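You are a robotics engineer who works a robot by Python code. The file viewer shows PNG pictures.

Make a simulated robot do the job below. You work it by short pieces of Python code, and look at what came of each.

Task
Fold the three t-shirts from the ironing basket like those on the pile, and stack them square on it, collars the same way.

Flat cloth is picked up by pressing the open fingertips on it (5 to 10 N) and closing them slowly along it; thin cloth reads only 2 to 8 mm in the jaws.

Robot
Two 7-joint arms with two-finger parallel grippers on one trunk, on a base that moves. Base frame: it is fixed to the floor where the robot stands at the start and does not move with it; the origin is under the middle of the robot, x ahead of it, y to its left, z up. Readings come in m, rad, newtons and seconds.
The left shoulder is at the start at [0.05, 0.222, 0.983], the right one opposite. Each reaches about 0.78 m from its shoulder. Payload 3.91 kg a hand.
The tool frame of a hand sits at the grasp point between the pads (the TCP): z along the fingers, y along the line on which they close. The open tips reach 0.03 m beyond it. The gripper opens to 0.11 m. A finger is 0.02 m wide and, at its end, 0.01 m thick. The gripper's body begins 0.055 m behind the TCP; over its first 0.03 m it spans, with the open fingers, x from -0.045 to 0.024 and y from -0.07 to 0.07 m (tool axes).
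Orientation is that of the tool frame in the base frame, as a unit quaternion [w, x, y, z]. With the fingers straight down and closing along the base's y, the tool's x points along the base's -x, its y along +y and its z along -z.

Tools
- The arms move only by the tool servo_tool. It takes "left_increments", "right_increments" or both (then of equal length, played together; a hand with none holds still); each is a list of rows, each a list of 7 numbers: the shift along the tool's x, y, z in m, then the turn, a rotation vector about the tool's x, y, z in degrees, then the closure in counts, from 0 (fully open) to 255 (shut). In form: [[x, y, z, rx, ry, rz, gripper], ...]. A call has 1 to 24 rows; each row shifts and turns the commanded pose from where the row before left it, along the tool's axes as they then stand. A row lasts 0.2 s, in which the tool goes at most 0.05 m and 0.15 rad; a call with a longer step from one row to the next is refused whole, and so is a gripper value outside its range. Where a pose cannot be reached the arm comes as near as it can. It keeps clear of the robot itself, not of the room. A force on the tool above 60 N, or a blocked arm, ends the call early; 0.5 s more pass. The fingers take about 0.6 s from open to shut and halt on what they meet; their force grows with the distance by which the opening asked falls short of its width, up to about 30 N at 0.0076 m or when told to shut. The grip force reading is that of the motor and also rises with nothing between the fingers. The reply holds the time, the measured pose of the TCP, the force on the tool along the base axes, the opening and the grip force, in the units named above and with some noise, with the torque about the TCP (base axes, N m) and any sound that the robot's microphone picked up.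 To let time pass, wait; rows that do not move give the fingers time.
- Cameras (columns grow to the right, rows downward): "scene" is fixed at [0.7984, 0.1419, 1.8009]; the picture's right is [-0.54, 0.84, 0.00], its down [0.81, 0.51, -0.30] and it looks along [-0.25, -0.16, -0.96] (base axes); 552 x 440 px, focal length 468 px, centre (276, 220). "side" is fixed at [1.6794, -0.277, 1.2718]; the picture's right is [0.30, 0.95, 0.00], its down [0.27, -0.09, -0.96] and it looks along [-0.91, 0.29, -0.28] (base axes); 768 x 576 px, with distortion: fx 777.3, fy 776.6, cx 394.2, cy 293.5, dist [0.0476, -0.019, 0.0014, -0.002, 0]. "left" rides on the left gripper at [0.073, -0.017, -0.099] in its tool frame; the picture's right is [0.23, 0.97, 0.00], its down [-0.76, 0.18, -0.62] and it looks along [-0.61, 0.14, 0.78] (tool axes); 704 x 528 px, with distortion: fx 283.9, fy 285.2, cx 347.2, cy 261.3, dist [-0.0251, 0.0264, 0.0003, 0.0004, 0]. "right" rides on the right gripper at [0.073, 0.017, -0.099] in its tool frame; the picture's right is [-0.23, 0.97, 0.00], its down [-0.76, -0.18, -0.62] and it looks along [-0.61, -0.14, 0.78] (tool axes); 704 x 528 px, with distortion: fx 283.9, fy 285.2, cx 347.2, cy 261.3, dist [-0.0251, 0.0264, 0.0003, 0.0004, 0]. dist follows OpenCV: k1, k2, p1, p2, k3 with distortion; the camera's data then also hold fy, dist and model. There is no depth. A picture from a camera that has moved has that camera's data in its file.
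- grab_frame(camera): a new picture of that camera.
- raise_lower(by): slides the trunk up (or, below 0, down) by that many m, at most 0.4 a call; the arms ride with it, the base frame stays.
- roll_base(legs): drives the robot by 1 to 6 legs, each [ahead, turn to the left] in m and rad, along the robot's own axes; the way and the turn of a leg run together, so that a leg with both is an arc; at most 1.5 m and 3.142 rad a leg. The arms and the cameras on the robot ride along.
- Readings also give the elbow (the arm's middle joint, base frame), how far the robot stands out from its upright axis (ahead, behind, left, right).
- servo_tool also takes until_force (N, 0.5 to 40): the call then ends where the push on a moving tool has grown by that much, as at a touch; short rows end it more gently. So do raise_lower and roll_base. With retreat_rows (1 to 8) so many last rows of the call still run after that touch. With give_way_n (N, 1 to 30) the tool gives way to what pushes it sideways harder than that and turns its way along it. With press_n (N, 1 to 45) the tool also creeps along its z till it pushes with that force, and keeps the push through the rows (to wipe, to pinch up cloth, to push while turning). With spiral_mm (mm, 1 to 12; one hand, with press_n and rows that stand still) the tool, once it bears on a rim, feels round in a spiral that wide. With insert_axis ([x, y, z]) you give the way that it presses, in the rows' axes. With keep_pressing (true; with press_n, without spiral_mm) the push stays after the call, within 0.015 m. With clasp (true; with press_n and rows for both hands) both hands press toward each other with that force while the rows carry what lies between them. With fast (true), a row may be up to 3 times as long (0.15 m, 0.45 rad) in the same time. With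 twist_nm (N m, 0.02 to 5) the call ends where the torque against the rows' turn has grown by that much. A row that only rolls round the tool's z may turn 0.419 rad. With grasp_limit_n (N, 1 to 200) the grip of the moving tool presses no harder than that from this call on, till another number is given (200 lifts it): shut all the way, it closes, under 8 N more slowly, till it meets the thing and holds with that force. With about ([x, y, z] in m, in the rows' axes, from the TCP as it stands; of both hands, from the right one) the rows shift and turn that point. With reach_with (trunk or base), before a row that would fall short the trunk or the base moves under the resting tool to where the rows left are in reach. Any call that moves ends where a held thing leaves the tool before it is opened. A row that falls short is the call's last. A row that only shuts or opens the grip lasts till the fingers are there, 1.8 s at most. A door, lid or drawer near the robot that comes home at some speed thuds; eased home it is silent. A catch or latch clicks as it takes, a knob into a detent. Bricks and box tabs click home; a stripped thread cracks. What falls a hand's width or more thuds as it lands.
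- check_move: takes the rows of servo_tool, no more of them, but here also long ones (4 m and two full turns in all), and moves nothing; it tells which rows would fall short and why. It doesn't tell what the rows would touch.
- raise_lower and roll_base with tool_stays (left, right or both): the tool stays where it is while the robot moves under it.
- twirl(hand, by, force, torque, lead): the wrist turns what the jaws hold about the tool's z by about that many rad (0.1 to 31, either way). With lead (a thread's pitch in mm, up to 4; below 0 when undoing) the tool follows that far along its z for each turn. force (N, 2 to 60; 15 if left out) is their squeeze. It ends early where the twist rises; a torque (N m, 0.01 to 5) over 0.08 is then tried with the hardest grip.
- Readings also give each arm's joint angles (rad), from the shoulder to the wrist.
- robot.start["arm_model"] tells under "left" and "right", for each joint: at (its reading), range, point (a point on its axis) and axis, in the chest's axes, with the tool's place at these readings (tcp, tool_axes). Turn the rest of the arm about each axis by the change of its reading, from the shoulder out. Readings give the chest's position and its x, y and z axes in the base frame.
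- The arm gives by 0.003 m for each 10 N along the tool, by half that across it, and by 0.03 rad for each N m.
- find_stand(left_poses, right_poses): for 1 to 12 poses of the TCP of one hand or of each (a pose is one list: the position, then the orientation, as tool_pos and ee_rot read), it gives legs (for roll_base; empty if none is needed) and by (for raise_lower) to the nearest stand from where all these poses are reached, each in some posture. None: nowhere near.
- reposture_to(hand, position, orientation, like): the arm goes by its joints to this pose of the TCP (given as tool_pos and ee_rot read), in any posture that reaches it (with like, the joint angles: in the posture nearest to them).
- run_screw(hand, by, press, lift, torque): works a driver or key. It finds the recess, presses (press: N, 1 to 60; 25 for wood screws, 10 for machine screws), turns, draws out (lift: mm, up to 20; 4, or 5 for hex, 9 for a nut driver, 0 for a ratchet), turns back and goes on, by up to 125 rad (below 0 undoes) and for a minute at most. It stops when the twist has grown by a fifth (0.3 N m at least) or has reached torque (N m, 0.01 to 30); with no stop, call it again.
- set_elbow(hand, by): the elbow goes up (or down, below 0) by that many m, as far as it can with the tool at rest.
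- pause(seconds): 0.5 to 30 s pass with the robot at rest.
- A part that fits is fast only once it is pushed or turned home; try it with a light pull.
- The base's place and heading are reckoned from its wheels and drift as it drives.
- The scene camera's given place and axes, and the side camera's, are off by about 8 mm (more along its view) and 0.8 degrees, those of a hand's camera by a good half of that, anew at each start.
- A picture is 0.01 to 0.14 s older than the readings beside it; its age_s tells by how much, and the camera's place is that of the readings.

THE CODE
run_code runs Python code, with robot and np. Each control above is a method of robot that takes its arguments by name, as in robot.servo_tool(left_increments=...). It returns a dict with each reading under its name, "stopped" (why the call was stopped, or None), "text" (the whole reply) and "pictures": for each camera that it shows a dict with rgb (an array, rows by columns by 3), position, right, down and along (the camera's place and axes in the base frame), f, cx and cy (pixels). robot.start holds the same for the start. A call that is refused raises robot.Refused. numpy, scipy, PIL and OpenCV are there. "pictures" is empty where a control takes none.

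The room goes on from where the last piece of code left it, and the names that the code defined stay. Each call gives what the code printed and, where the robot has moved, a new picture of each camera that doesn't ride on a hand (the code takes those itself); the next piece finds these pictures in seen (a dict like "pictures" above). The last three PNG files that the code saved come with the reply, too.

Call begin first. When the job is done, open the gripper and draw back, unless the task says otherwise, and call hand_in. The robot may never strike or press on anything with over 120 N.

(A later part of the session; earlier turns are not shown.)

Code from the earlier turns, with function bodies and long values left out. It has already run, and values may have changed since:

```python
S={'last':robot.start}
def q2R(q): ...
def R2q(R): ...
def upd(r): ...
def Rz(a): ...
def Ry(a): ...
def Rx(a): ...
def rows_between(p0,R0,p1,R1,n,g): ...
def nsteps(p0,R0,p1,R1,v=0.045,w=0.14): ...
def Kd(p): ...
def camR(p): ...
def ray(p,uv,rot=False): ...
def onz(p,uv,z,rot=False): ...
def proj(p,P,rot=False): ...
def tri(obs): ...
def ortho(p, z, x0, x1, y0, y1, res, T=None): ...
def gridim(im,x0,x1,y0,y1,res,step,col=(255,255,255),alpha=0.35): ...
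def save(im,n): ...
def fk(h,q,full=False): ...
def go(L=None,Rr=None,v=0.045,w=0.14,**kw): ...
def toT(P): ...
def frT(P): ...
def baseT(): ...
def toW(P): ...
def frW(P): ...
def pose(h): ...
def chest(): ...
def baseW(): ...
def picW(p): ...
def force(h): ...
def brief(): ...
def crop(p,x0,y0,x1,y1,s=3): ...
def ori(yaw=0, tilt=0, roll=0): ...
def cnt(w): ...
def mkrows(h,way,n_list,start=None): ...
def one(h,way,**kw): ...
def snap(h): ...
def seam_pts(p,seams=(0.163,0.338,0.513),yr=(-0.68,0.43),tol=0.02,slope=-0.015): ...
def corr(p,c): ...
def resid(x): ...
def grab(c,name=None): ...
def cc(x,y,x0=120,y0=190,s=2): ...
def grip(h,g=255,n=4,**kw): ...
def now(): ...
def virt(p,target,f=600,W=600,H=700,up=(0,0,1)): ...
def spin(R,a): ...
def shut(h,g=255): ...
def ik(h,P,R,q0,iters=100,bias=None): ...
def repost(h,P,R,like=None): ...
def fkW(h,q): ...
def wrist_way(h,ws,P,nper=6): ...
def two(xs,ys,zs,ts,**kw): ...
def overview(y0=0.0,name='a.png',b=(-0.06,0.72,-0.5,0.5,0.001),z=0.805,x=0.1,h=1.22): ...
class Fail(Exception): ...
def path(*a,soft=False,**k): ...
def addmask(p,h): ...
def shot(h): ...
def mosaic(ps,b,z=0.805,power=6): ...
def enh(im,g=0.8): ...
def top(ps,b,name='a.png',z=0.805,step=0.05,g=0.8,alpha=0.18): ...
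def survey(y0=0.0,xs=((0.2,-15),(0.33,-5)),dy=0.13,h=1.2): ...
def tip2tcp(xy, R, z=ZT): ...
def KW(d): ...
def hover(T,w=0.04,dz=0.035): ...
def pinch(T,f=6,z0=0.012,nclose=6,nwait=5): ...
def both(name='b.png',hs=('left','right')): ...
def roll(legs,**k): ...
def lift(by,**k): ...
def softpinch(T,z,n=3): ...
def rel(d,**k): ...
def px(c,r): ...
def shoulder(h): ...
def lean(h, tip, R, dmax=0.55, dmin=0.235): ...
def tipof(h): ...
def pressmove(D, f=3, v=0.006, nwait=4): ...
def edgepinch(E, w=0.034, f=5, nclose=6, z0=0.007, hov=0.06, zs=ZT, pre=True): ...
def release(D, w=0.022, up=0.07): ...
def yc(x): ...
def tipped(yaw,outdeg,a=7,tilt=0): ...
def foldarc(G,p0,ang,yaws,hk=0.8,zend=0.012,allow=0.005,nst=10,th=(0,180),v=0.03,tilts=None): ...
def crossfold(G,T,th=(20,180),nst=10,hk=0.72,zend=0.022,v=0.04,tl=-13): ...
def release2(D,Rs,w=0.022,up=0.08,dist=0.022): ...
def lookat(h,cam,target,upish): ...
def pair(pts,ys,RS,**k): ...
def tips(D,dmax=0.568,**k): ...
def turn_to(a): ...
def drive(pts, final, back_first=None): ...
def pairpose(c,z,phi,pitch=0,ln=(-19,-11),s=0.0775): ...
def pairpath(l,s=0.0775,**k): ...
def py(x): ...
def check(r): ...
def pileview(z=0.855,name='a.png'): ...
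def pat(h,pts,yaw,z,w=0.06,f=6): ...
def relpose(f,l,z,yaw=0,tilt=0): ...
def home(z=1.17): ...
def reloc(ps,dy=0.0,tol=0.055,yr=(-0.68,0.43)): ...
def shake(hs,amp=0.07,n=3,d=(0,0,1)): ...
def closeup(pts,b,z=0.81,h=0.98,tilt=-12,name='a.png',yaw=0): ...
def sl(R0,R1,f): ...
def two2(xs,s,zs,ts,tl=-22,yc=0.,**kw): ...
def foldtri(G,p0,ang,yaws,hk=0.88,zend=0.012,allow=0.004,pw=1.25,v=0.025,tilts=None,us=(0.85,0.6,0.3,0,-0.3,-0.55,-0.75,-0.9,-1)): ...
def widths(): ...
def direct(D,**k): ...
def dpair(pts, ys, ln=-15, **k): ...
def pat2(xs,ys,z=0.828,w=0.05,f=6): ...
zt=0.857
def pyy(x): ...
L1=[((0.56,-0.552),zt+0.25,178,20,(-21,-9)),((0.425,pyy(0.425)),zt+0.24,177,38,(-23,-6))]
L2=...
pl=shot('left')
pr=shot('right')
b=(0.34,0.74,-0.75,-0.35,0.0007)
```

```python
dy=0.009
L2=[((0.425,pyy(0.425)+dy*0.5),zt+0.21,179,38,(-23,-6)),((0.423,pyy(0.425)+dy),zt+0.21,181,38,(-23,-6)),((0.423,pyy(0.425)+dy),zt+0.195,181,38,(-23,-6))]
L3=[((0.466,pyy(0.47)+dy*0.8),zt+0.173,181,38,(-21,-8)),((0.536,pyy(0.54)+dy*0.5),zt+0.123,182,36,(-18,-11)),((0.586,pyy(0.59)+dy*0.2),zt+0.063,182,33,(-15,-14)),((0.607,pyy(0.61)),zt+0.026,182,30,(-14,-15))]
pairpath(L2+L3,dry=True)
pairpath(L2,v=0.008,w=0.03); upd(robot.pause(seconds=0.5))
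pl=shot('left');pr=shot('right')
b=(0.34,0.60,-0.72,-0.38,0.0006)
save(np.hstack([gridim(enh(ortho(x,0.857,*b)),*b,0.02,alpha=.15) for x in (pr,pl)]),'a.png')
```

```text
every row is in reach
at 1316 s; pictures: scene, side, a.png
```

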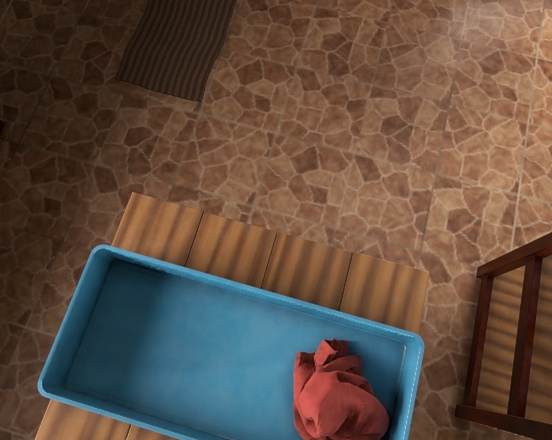

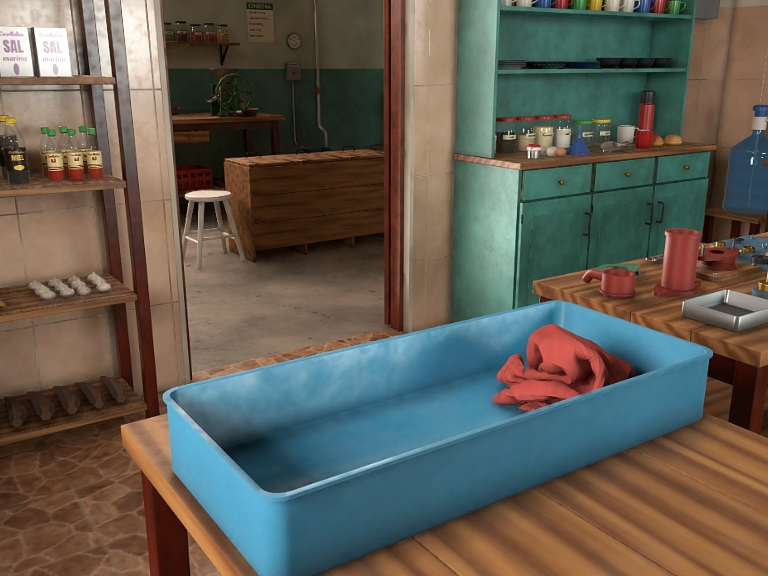

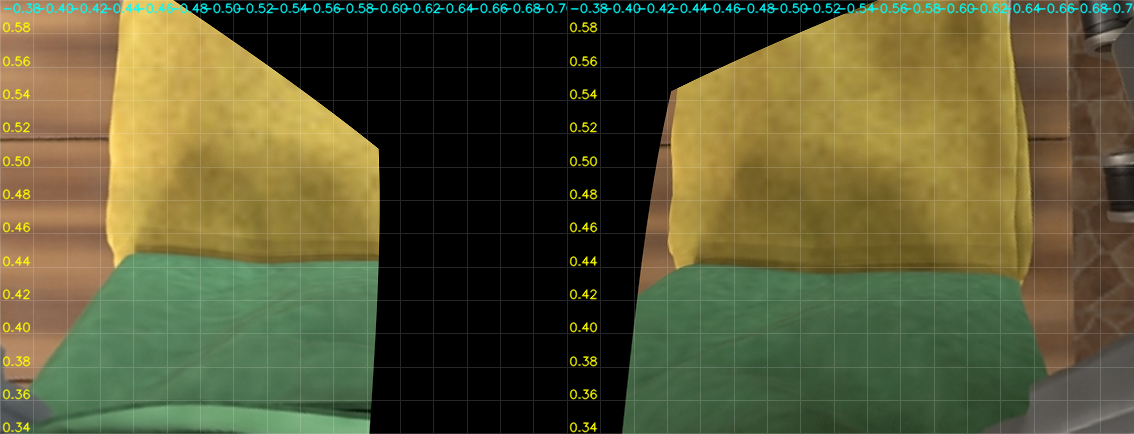

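```python
pairpath(L3,v=0.016,w=0.05); brief()
pl=shot('left');pr=shot('right')
save(np.hstack([enh(p['rgb'][::-1,::-1][170:,:]) for p in (pr,pl)]),'a.png')
```

```text
L [ 0.626 -0.627  0.908] z [-0.5   0.23 -0.84] y [ 0.86  0.03 -0.5 ] F [-1.2  0.5  1.1] w 0.0072 gf 21.1 q [ 1.85 -0.34 -2.01  1.46 -1.48  1.62  1.54]
  R [ 0.62  -0.457  0.909] z [-0.47 -0.27 -0.84] y [-0.86 -0.04  0.5 ] F [ 0.4 -0.6 -1. ] w 0.0067 gf 6.3 q [ 1.48  0.41 -1.61  0.99 -1.02  1.37 -2.62]
  t 1320.1 base [ 0.616 -1.005 98.367] chest z 1.125
at 1321 s; pictures: scene, side, a.png
```

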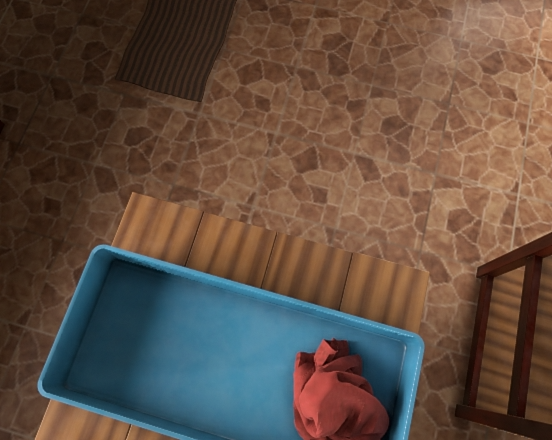

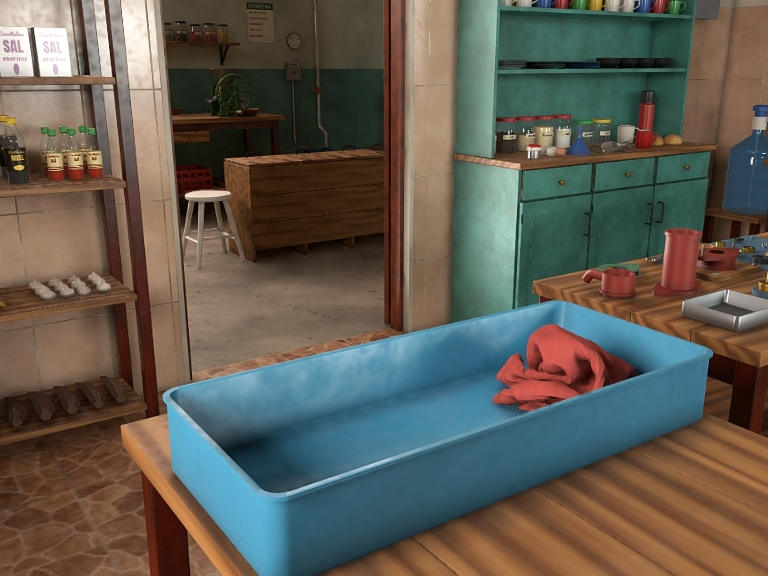

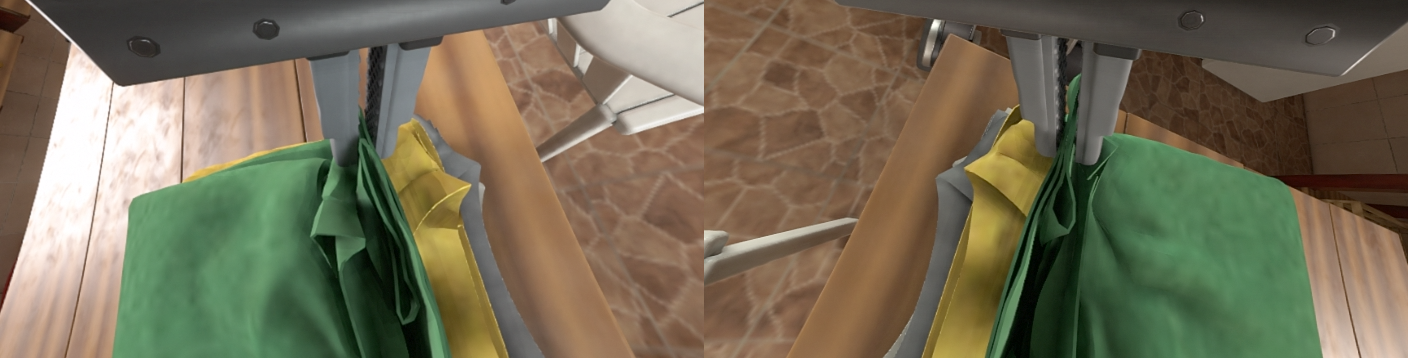

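```python
shut(['left','right'],cnt(0.024))
pairpath([((0.635,pyy(0.635)),zt+0.025,182,30,(-14,-15)),((0.662,pyy(0.66)),zt+0.026,182,28,(-14,-15)),((0.674,pyy(0.67)),zt+0.045,182,25,(-14,-15)),((0.66,pyy(0.66)),zt+0.15,178,15,(-17,-13))],v=[0.008,0.01,0.015,0.04])
path(L=[([0.55,-0.66,1.08],ori(200,-5),0)],Rr=[([0.68,-0.5,1.08],ori(90,-5),0)],w=0.145)
path(L=[([0.45,-0.64,1.1],ori(140,-5),0)],w=0.145)
ps,va=pileview(0.878)
```

```text
at 1340 s; pictures: scene, side, a.png
```

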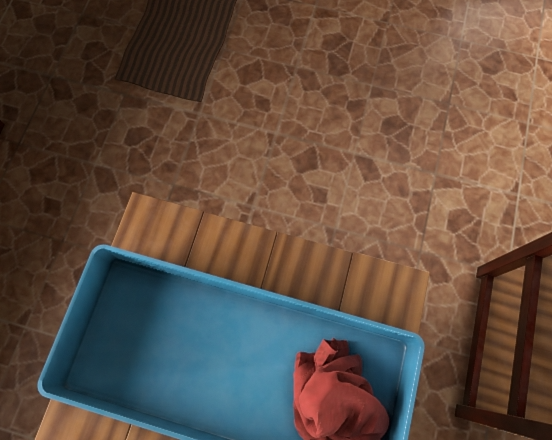

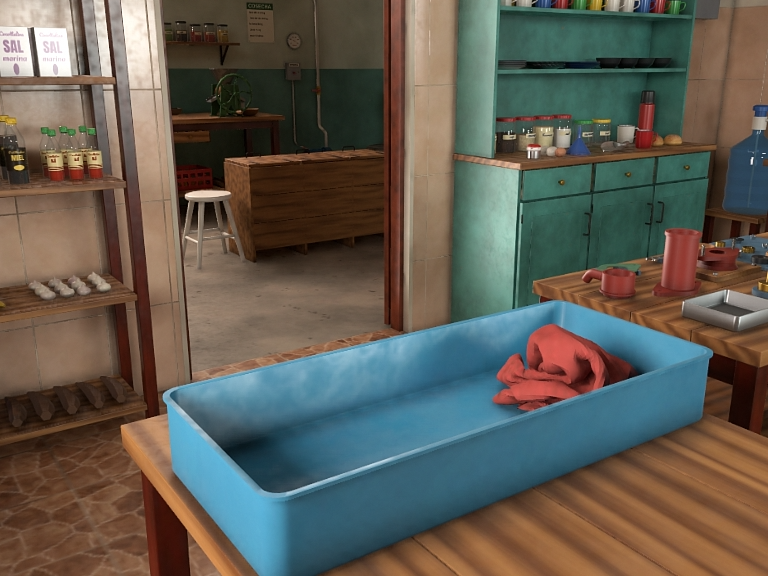

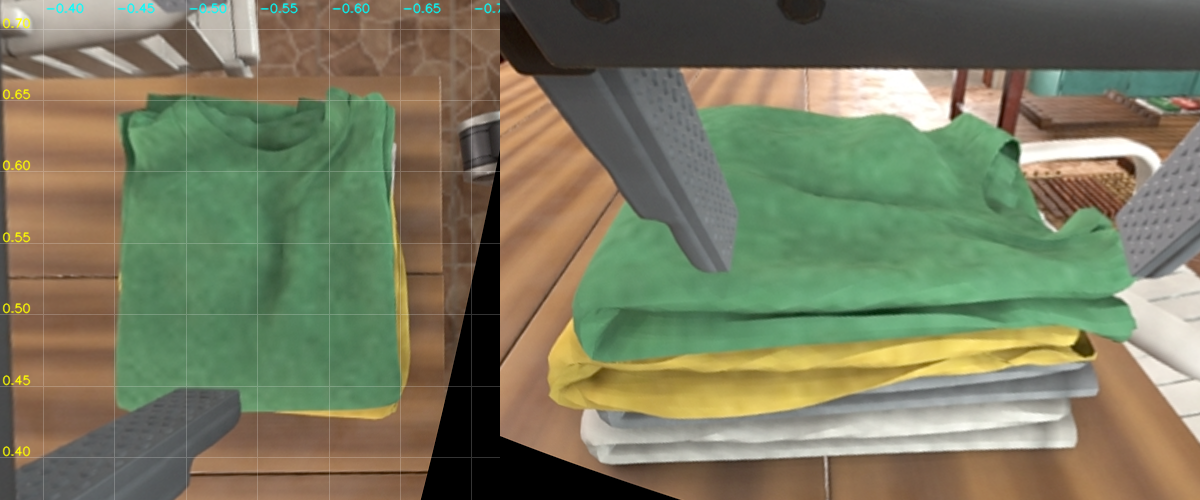

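```python
pa=grab('right')
path(Rr=[([0.62,-0.56,1.0],ori(90,-10),0)]); upd(robot.pause(seconds=0.5)); pb=shot('right')
path(Rr=[([0.70,-0.56,0.99],ori(140,-5),0)]); upd(robot.pause(seconds=0.5)); pc=shot('right')
b=(0.54,0.70,-0.67,-0.43,0.0003)
va=virt(pc,[0.63,-0.55,0.875],f=600,W=800,H=450,up=(-1,0,0.3))
save(np.vstack([gridim(enh(ortho(pb,0.88,*b),0.7),*b,0.02,alpha=.15)[:,:800],enh(va['rgb'],0.7)]),'a.png')
```

```text
at 1345 s; pictures: scene, side, a.png
```

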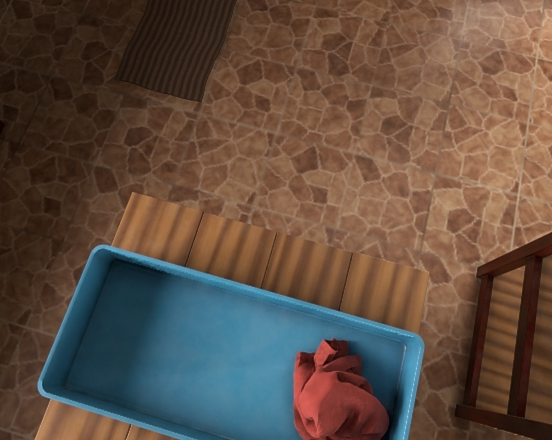

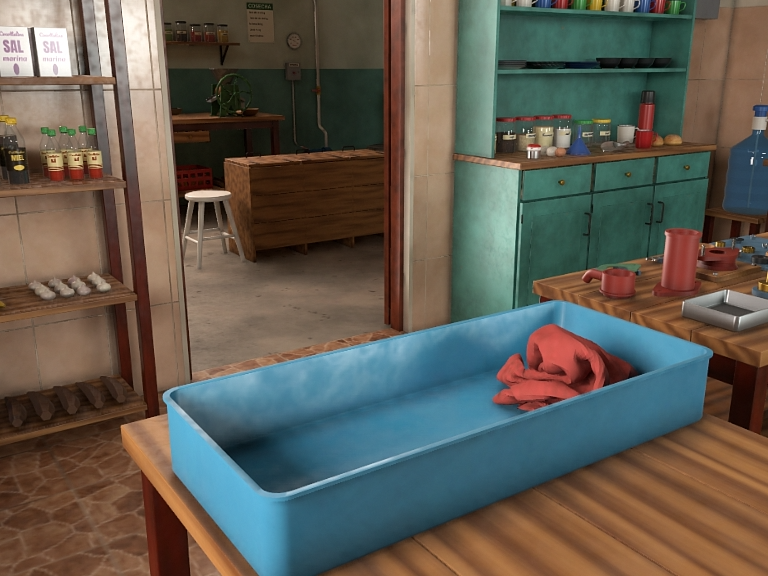

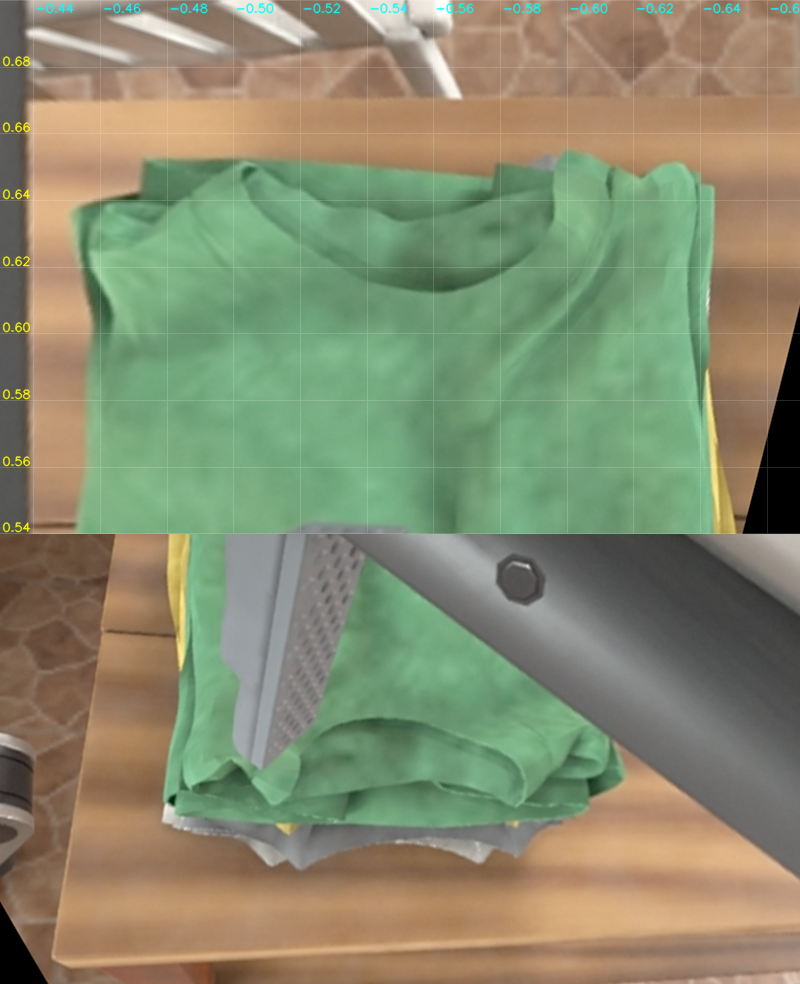

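```python
def o2(p,c,r,b,z): return proj(p,np.array([b[1]-r*b[4],b[3]-c*b[4],z]))
for (c,r),(u,v) in [((245,165),(522,270)),((568,153),(276,270)),((440,292),(380,186)),((675,162),(193,247)),((100,205),(608,222))]:
    uv=np.ravel(o2(pb,c,r,b,0.88)); print(tri([(pb,uv,0),(va,(u,v),0)]))
save(enh(virt(pa,[0.63,-0.56,0.875],f=800,W=800,H=500)['rgb'],0.7),'a.png')
```

```text
(array([ 0.651, -0.502,  0.879]), [0.001450342911327492, 0.0014503429113274843])
(array([ 0.654, -0.601,  0.882]), [0.00018265527265022514, 0.0001826552726502227])
(array([ 0.613, -0.559,  0.876]), [0.0016575734386643812, 0.0016575734386646054])
(array([ 0.649, -0.631,  0.891]), [0.0008455430941187554, 0.0008455430941186224])
(array([ 0.636, -0.469,  0.897]), [0.0020518398126846546, 0.002051839812684475])
at 1345 s; pictures: a.png
```

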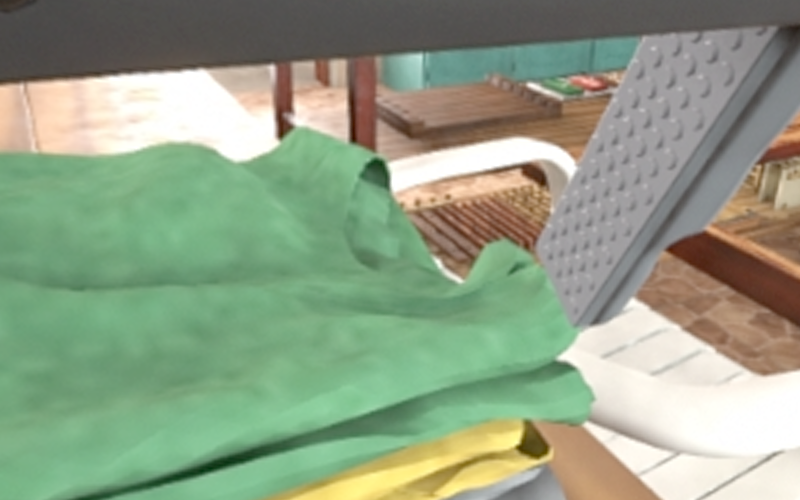

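```python
Rq=ori(90,0,0)
def tug(h,xy,z,d,R,w=0.036,wmax=0.0065,name='b.png'):
    xy=np.array(xy); d=np.array(d); u=d/np.linalg.norm(d)
    tips({h:[([*xy,z+0.045],R,cnt(w)),([*xy,z],R)]},v=[0.04,0.012],w=0.145); shut(h); wd=S['last'][h+'_width']; print(h,'w',wd,tipof(h),force(h).round(1))
    p=grab(h)
    if 0.0012<wd<wmax:
        tips({h:[([*(xy+d*0.4),z+0.008],R),([*(xy+d),z+0.006],R)]},v=0.007); print(force(h).round(1))
        shut(h,cnt(0.018)); tips({h:[([*(xy+d+u*0.02),z+0.004],R),([*(xy+d+u*0.027),z+0.025],R),([*(xy+d),z+0.08],R)]},v=[0.008,0.02,0.04])
    else:
        shut(h,cnt(w)); tips({h:[([*xy,z+0.06],R)]},v=0.02); print('not pulled')
    save(enh(p['rgb'][::-1,::-1][190:,100:604]),name)
tug('right',(0.636,-0.484),0.876,(0.017,0.002),Rq)
path(Rr=[([0.62,-0.56,1.0],ori(90,-10),0)]); upd(robot.pause(seconds=0.5)); pb=shot('right')
save(gridim(enh(ortho(pb,0.88,*b),0.7),*b,0.02,alpha=.15),'a.png')
```

```text
right w 0.002 [ 0.634 -0.484  0.878] [-0.5  0.3  1. ]
[-0.8  0.3 -0.1]
at 1354 s; pictures: scene, side, b.png, a.png
```

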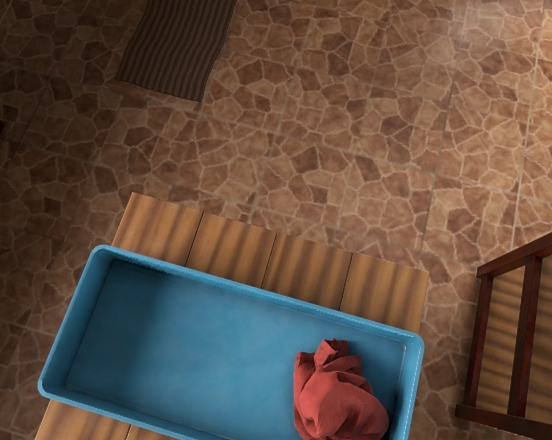

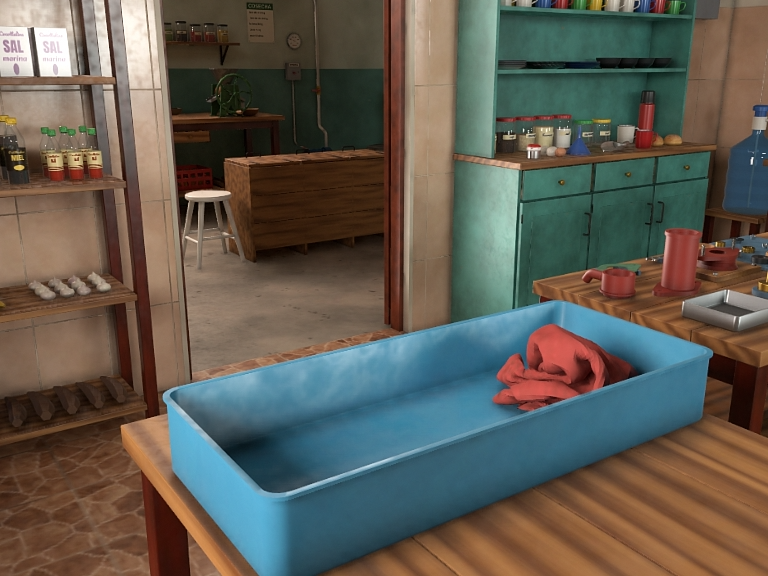

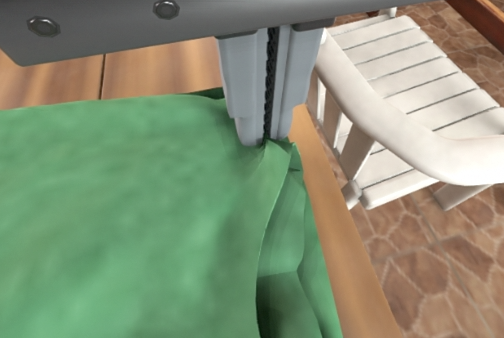

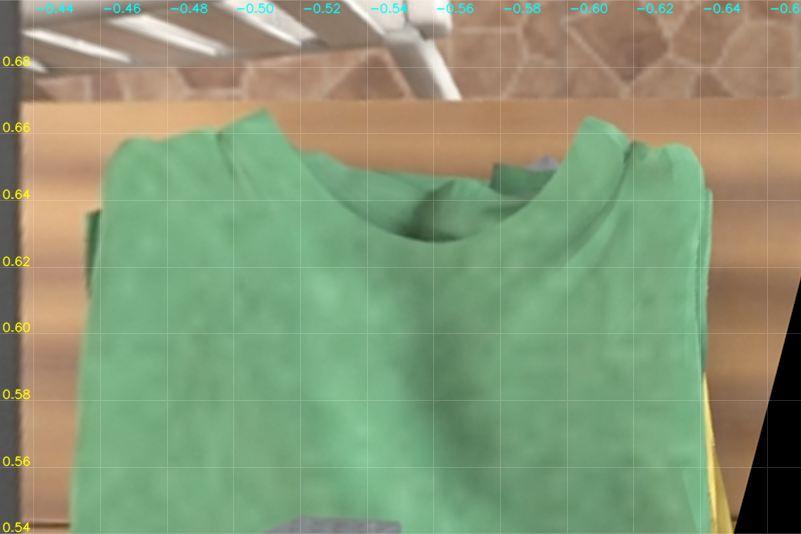

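```python
path(L=[([0.25,-0.75,1.08],ori(110,0))])
tips({'right':[([0.5,-0.52,0.96],ori(140,0),cnt(0.045)),([0.45,-0.50,0.93],ori(178,0))]},w=0.145)
pat('right',[(0.447,-0.495),(0.446,-0.548),(0.445,-0.605)],178,0.882,w=0.04,f=5)
tips({'right':[([0.52,-0.5,0.95],ori(130,0),cnt(0.05)),([0.55,-0.47,0.93],ori(90,0))]},w=0.145)
pat('right',[(0.53,-0.47),(0.61,-0.475),(0.61,-0.625),(0.53,-0.628)],92,0.88,w=0.05,f=5)
path(Rr=[([0.66,-0.62,1.05],ori(95,-5),0)])
ps,va=pileview(0.875)
```

```text
!! right hand out of reach, approached as far as the arm can: row 9 (row 9: joint 7 at its end (1 is at the shoulder); short by 0.007 m and 0.07 rad)
  L [ 0.25  -0.75   1.079] z [ 0.  0. -1.] y [-0.94 -0.34 -0.  ] F [-0.   0.2  0.2] w 0.1101 gf 0.0 q [ 2.17  1.39 -1.66  2.17 -1.19  1.92 -2.1 ]
  R [ 0.487 -0.514  0.979] z [ 0. -0. -1.] y [-0.48 -0.88  0.  ] F [0.1 0.1 0.2] w 0.0451 gf 0.1 q [ 1.64 -0.06 -1.52  0.99 -1.53  1.65 -3.01]
  t 1356.7 base [ 0.616 -1.005 98.367] chest z 1.1257
Traceback (most recent call last):
  File "code193", line 2, in <module>
    tips({'right':[([0.5,-0.52,0.96],ori(140,0),cnt(0.045)),([0.45,-0.50,0.93],ori(178,0))]},w=0.145)
    ~~~~^^^^^^^^^^^^^^^^^^^^^^^^^^^^^^^^^^^^^^^^^^^^^^^^^^^^^^^^^^^^^^^^^^^^^^^^^^^^^^^^^^^^^^^^^^^^^
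  File "code88", line 12, in tips
    return path(**KW(W),**k)
  File "code41", line 6, in path
    if ok is False and not soft and 'until_force' not in k: brief(); raise Fail('move fell short')
                                                                     ^^^^^^^^^^^^^^^^^^^^^^^^^^^^^
Fail: move fell short
at 1357 s; pictures: scene, side
```

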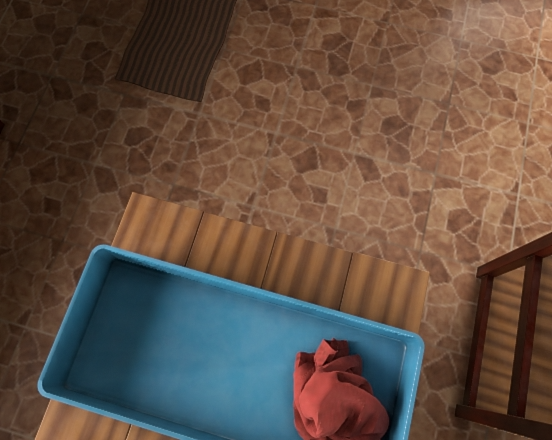

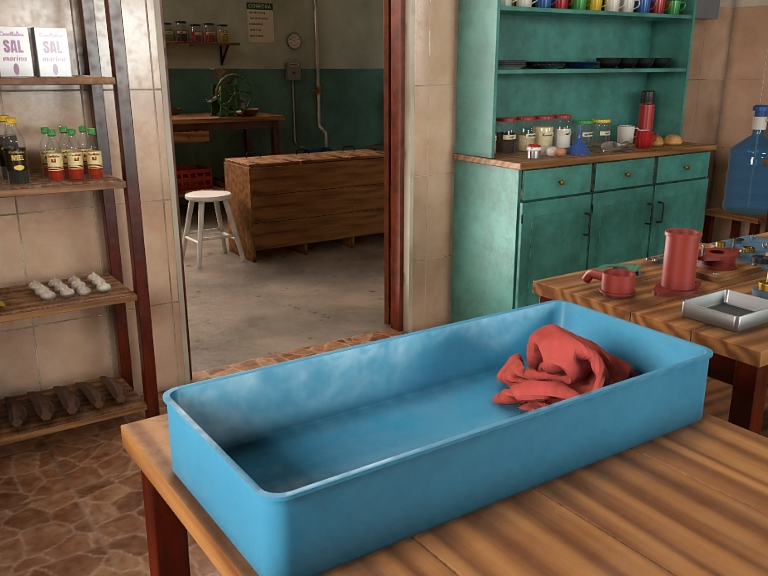

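```python
tips({'right':[([0.55,-0.48,0.94],ori(92,0),cnt(0.05))]},w=0.145)
pat('right',[(0.53,-0.472),(0.61,-0.477),(0.61,-0.623),(0.53,-0.626)],92,0.88,w=0.05,f=5)
path(Rr=[([0.62,-0.64,1.02],ori(95,-5),0),([0.78,-0.64,1.05],ori(95,-5),0)])
tips({'left':[([0.38,-0.62,1.0],ori(150,0),cnt(0.04)),([0.445,-0.6,0.93],ori(180,0))]},w=0.145)
pat('left',[(0.447,-0.605),(0.448,-0.548),(0.449,-0.495)],180,0.882,w=0.04,f=5)
path(L=[([0.42,-0.60,1.05],ori(140,-5),0)],w=0.145)
ps,va=pileview(0.875)
```

```text
[ 0.531 -0.475  0.866] [0.3 0.2 3.7]
[ 0.611 -0.477  0.864] [0.1 0.4 2.1]
[ 0.61  -0.624  0.862] [-0.5 -0.6  2. ]
[ 0.53  -0.626  0.863] [-0.2 -0.5  1.8]
[ 0.446 -0.606  0.867] [-0.2 -0.3  1.2]
[ 0.448 -0.547  0.866] [ 0.8 -0.3  2.1]
[ 0.449 -0.496  0.866] [0.5 0.2 2.3]
at 1402 s; pictures: scene, side, a.png
```

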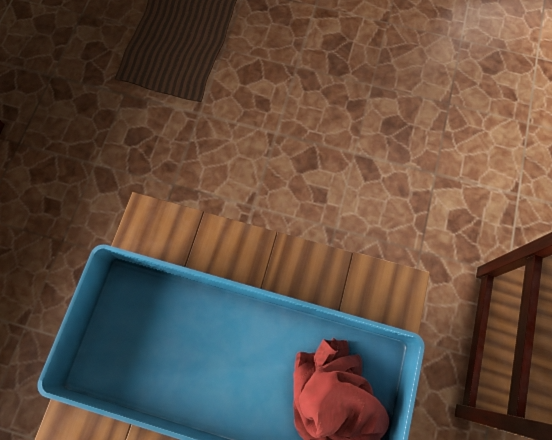

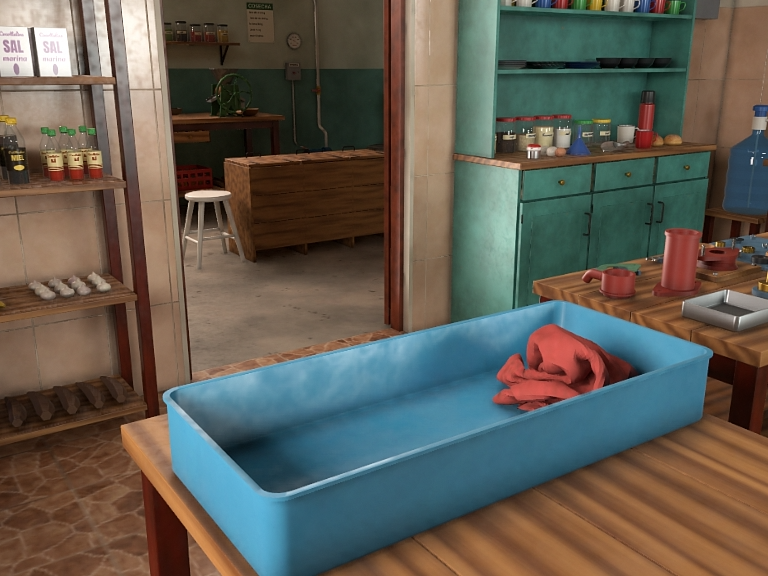

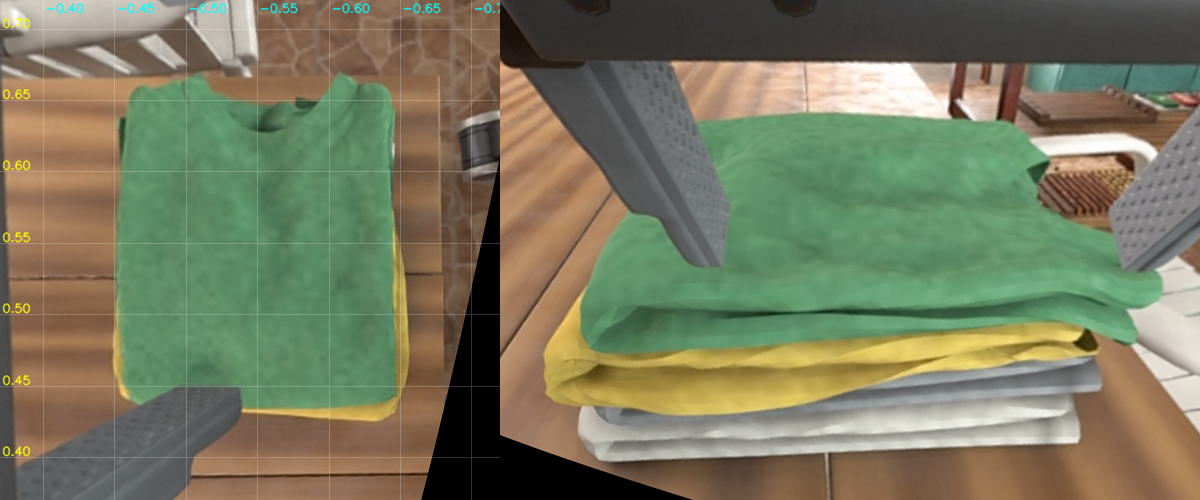

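```python
path(Rr=[([0.66,-0.68,1.08],ori(95,0),0)])
home(1.12); lift(0.09)
drive([(-0.38,-1.05)],90,back_first=0.06); drive([(-0.38,0.33)],0); roll([[0.15,0]]); print(baseW())
ps=survey(0.30,xs=((0.30,-5),(0.15,-17)),h=1.25)
reloc(ps)
```

```text
base [-0.391 -1.049 90.633]
base [-0.366  0.34   0.266]
[-0.213  0.341  0.209]
reloc n 379 387 slope -0.0343 off at base -0.031
base [-0.183  0.349 -1.929]
at 1436 s; pictures: scene, side
```

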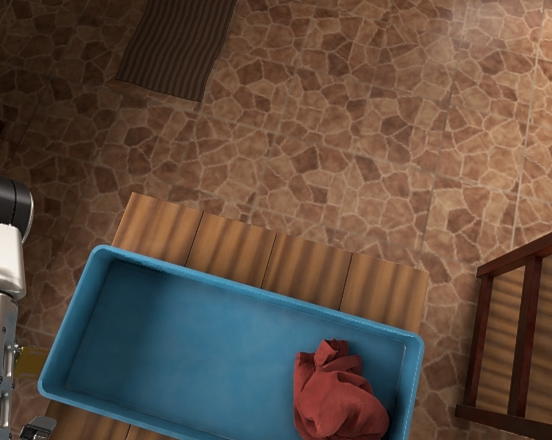

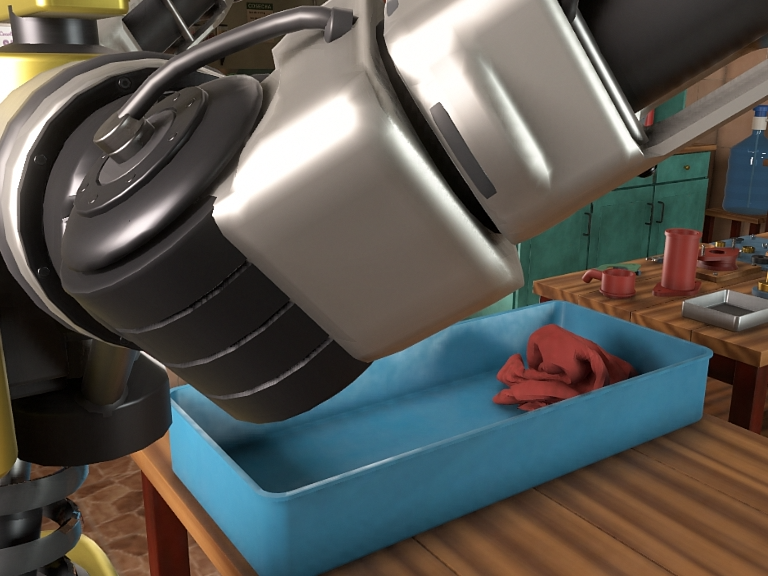

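```python
roll([[0.028,0.0],[0,0.10]]); print(baseW())
path(L=[([0.42,0.62,1.08],ori(0,0),0)]); upd(robot.pause(seconds=0.5)); pa=shot('left')
path(L=[([0.45,0.54,1.05],ori(30,10),0)]); upd(robot.pause(seconds=0.5)); pb=shot('left')
b=(0.36,0.74,0.42,0.80,0.0007)
save(np.hstack([gridim(enh(ortho(x,0.84,*b),0.7),*b,0.05,alpha=.15) for x in (pa,pb)]),'a.png')
va=virt(pa,[0.54,0.60,0.84],f=800,W=600,H=600); vb=virt(pb,[0.54,0.60,0.84],f=700,W=600,H=600)
save(enh(np.hstack([va['rgb'],vb['rgb']]),0.7),'b.png')
```

```text
[-0.152  0.347  3.801]
at 1442 s; pictures: scene, side, a.png, b.png
```

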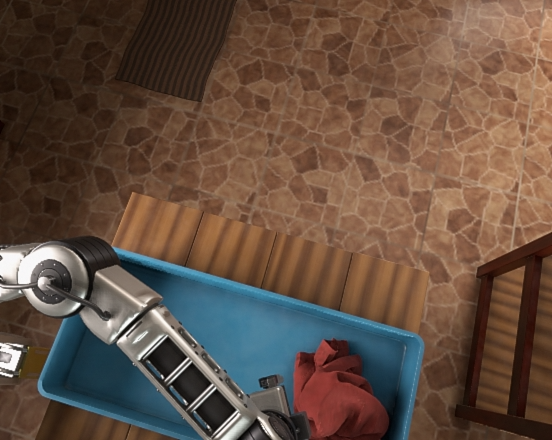

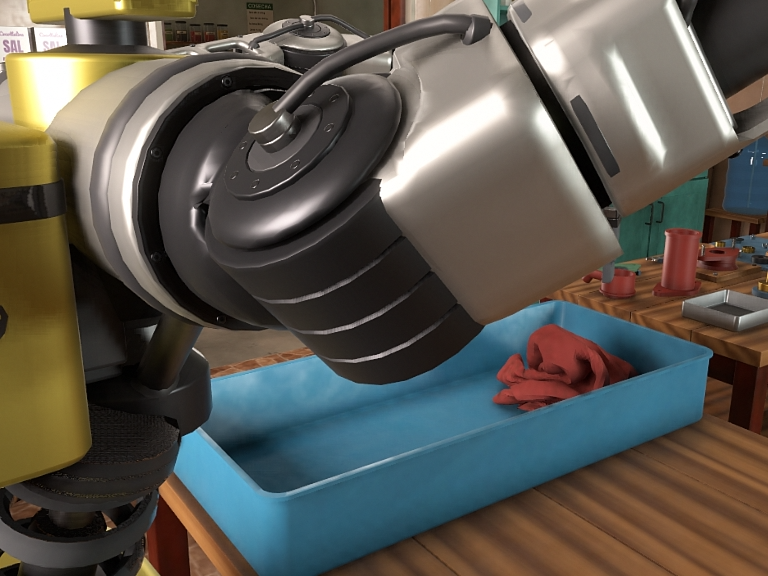

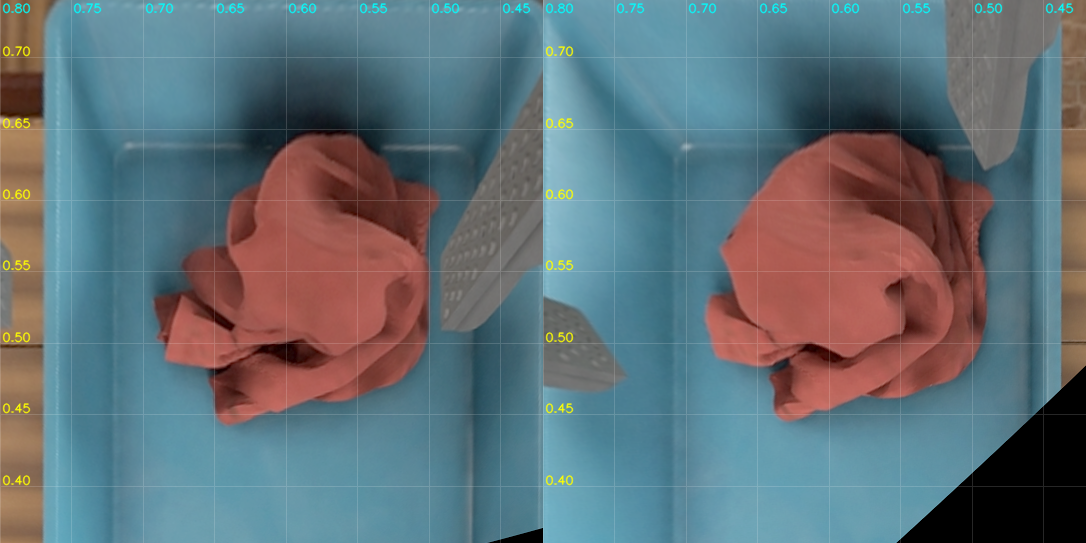

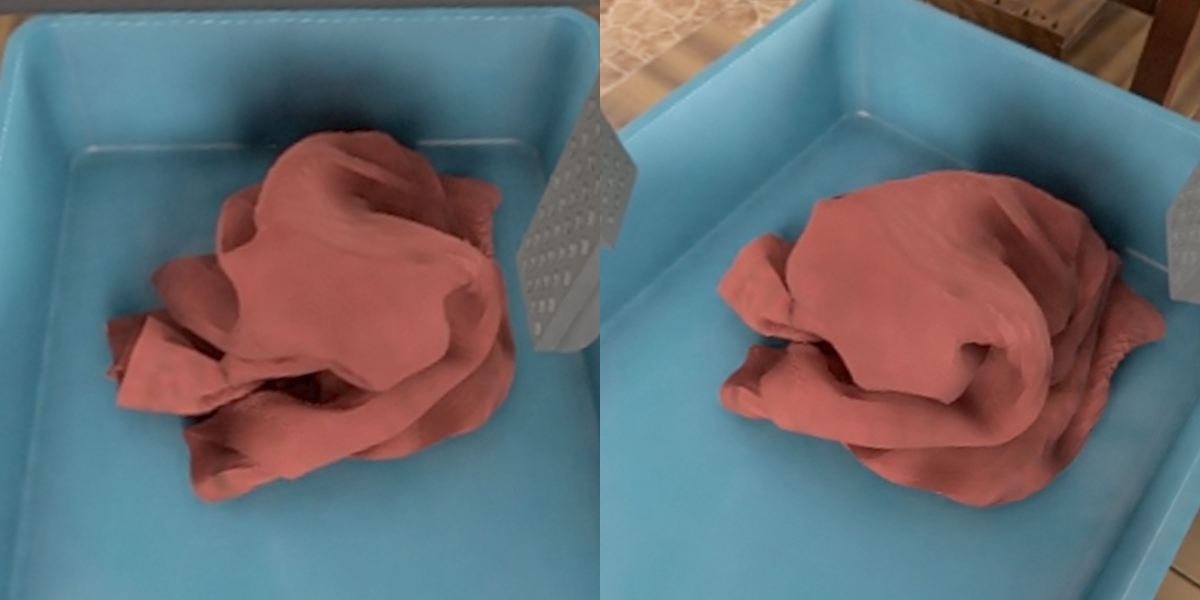

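```python
print(tri([(va,(147,317),0),(vb,(168,236),0)]),tri([(va,(117,406),0),(vb,(119,290),0)]),tri([(va,(212,500),0),(vb,(125,410),0)]),tri([(va,(186,428),0),(vb,(150,347),0)]))
path(L=[([0.44,0.66,0.97],ori(0,10),0)]); upd(robot.pause(seconds=0.5)); pa=shot('left')
path(L=[([0.44,0.62,0.98],ori(45,12),0)]); upd(robot.pause(seconds=0.5)); pb=shot('left')
va=virt(pa,[0.50,0.645,0.84],f=900,W=600,H=600); vb=virt(pb,[0.50,0.645,0.84],f=900,W=600,H=600)
save(enh(np.hstack([va['rgb'],vb['rgb']]),0.7),'b.png')
```

```text
(array([0.523, 0.67 , 0.857]), [0.0004195827983471738, 0.00041958279834731983]) (array([0.496, 0.688, 0.823]), [0.0010695647792568707, 0.001069564779256855]) (array([0.452, 0.643, 0.81 ]), [0.0005085533811518618, 0.0005085533811519165]) (array([0.485, 0.656, 0.814]), [0.0010484870814450806, 0.0010484870814451163])
at 1446 s; pictures: scene, side, b.png
```

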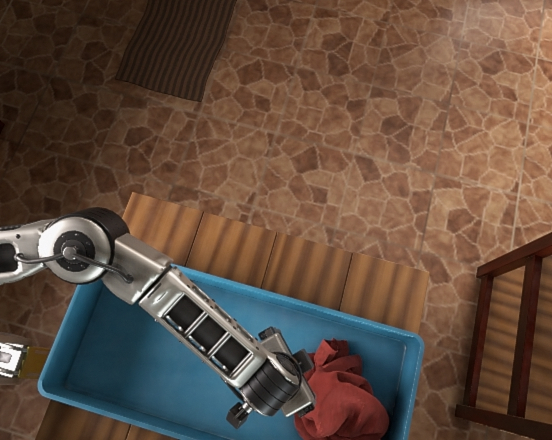

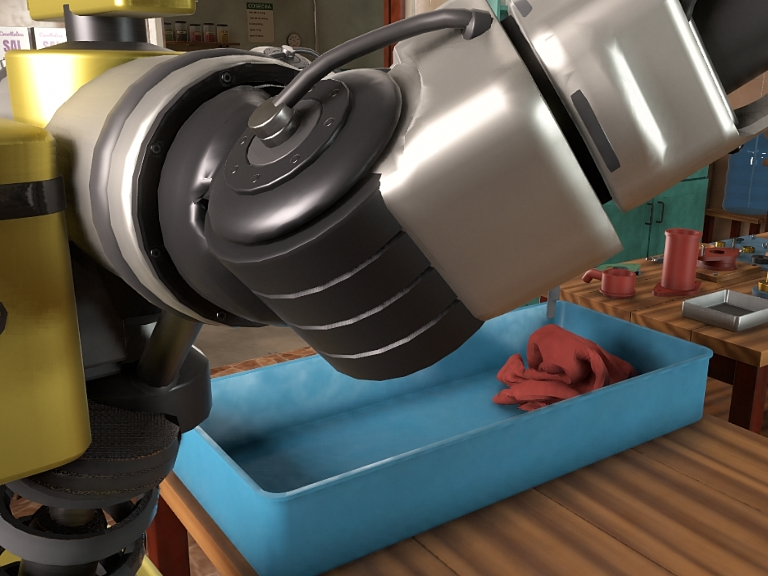

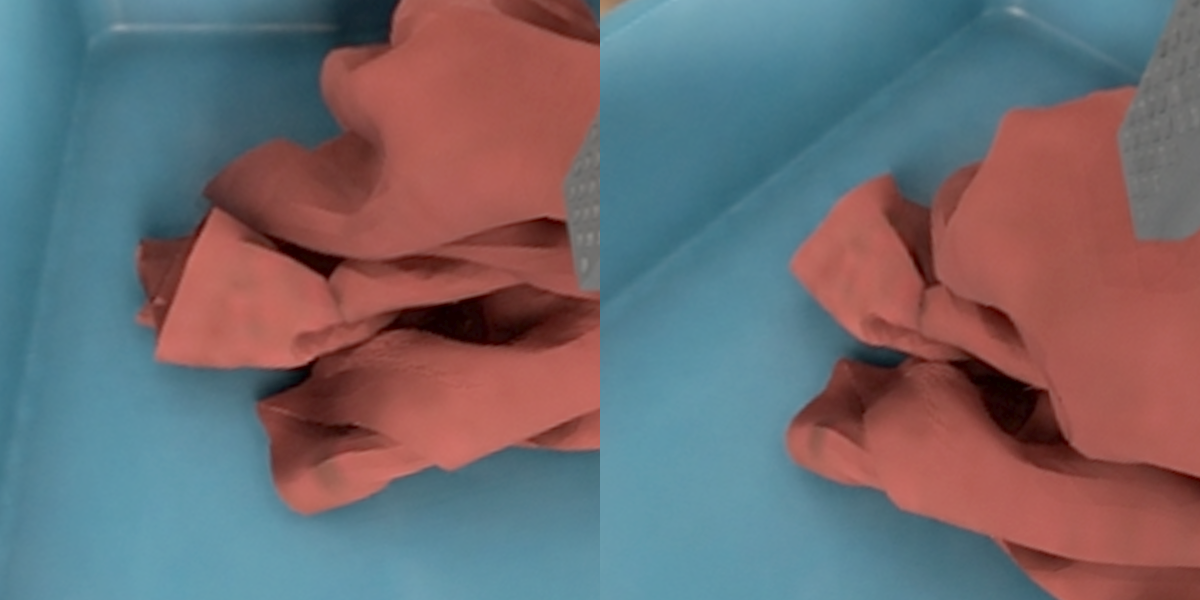

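```python
path(L=[([0.40,0.64,1.08],ori(70,5),cnt(0.056))],w=0.145); lift(-0.08)
tips({'left':[([0.49,0.672,0.93],ori(90,0),cnt(0.056)),([0.505,0.676,0.87],ori(90,0))]},v=0.035); brief()
both('b.png',hs=('left',))
tips({'left':[([0.514,0.677,0.828],ori(90,0))]},v=0.012,until_force=5); brief()
both('a.png',hs=('left',));
```

```text
L [0.496 0.674 0.897] z [ 0.32  0.05 -0.95] y [-0.95  0.   -0.32] F [-0.7 -0.4 -0.6] w 0.0566 gf 0.1 q [ 1.61  0.4  -2.    0.67 -1.33  1.03 -1.37]
  R [0.217 0.202 1.169] z [-0.29 -0.02 -0.96] y [-0.07  1.   -0.  ] F [-0.3 -0.7 -0.6] w 0.1102 gf 0.1 q [ 2.31  0.66 -1.85  1.63 -0.74  1.9  -2.15]
  t 1450.8 base [-0.152  0.347  3.801] chest z 1.1318
  L [0.501 0.676 0.857] z [ 0.38  0.07 -0.92] y [-0.92  0.01 -0.38] F [-0.3 -0.5 -0.1] w 0.0566 gf 0.1 q [ 1.53  0.39 -2.01  0.66 -1.38  0.89 -1.33]
  R [0.217 0.202 1.169] z [-0.29 -0.02 -0.96] y [-0.07  1.   -0.  ] F [-0.3  0.4  0. ] w 0.1102 gf 0.0 q [ 2.31  0.66 -1.85  1.63 -0.74  1.9  -2.15]
  t 1452.9 base [-0.152  0.347  3.801] chest z 1.1318
at 1453 s; pictures: scene, side, b.png, a.png
```

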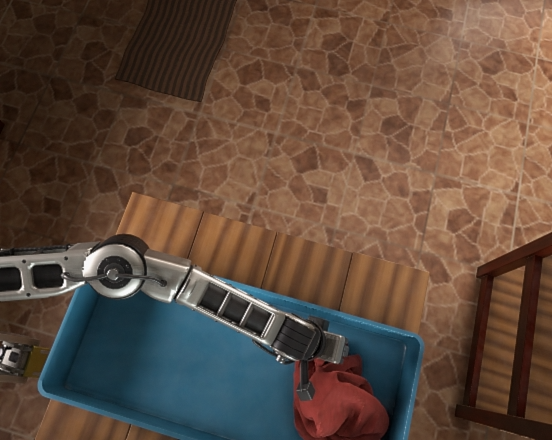

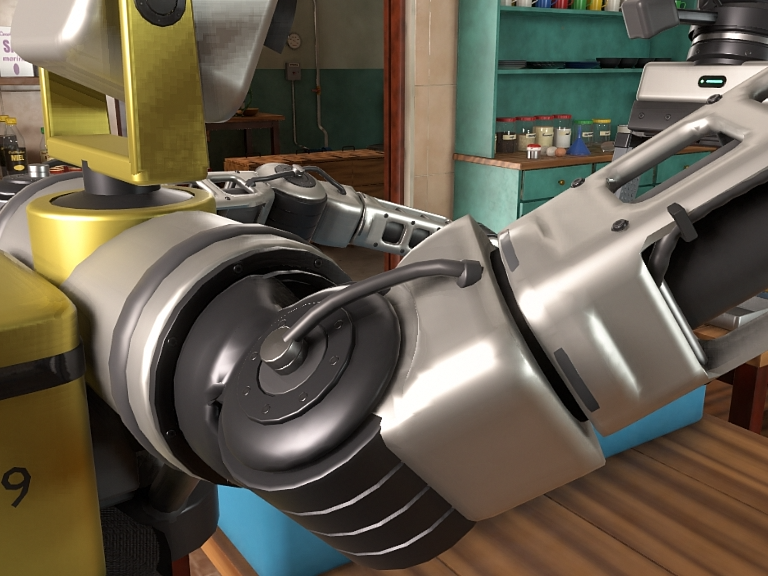

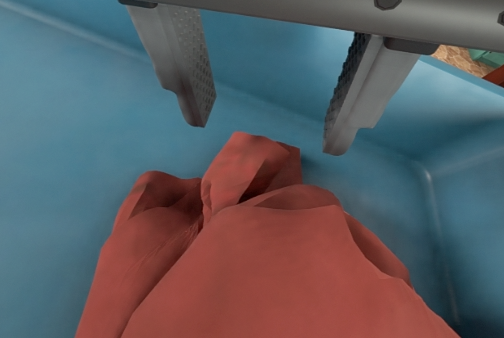

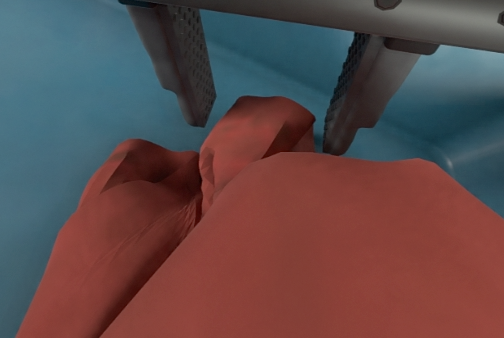

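```python
shut('left'); print(widths(),S['last']['left_grip_force'])
tips({'left':[([0.51,0.66,0.92],ori(90,0)),([0.49,0.62,1.10],ori(70,0))]},v=0.03); brief()
lift(0.09)
path(L=[([0.44,0.60,1.35],ori(30,45)),([0.42,0.59,1.56],ori(0,70))],v=0.035,w=0.12); brief()
```

```text
(0.0029, 0.1102) 6.6
  L [0.481 0.621 1.128] z [ 0.34  0.02 -0.94] y [-0.88  0.35 -0.31] F [-1.2 -0.7  0.6] w 0.0029 gf 7.1 q [ 2.    0.31 -1.94  0.66 -1.25  1.42 -1.68]
  R [0.218 0.202 1.169] z [-0.29 -0.02 -0.96] y [-0.07  1.   -0.01] F [ 0.1 -0.3 -0.1] w 0.1102 gf 0.1 q [ 2.31  0.65 -1.85  1.62 -0.74  1.91 -2.15]
  t 1460.8 base [-0.152  0.347  3.801] chest z 1.1303
  L [0.42  0.592 1.562] z [ 0.94 -0.01 -0.34] y [ 0.01  1.   -0.  ] F [0.3 0.7 0.3] w 0.0029 gf 6.8 q [ 2.49  0.42 -1.77  0.9  -1.52  1.12 -2.69]
  R [0.219 0.2   1.26 ] z [-0.29 -0.02 -0.96] y [-0.07  1.   -0.  ] F [-0.4 -0.5  0. ] w 0.1102 gf 0.1 q [ 2.31  0.66 -1.85  1.63 -0.74  1.9  -2.15]
  t 1466.7 base [-0.152  0.347  3.801] chest z 1.2232
at 1467 s; pictures: scene, side
```

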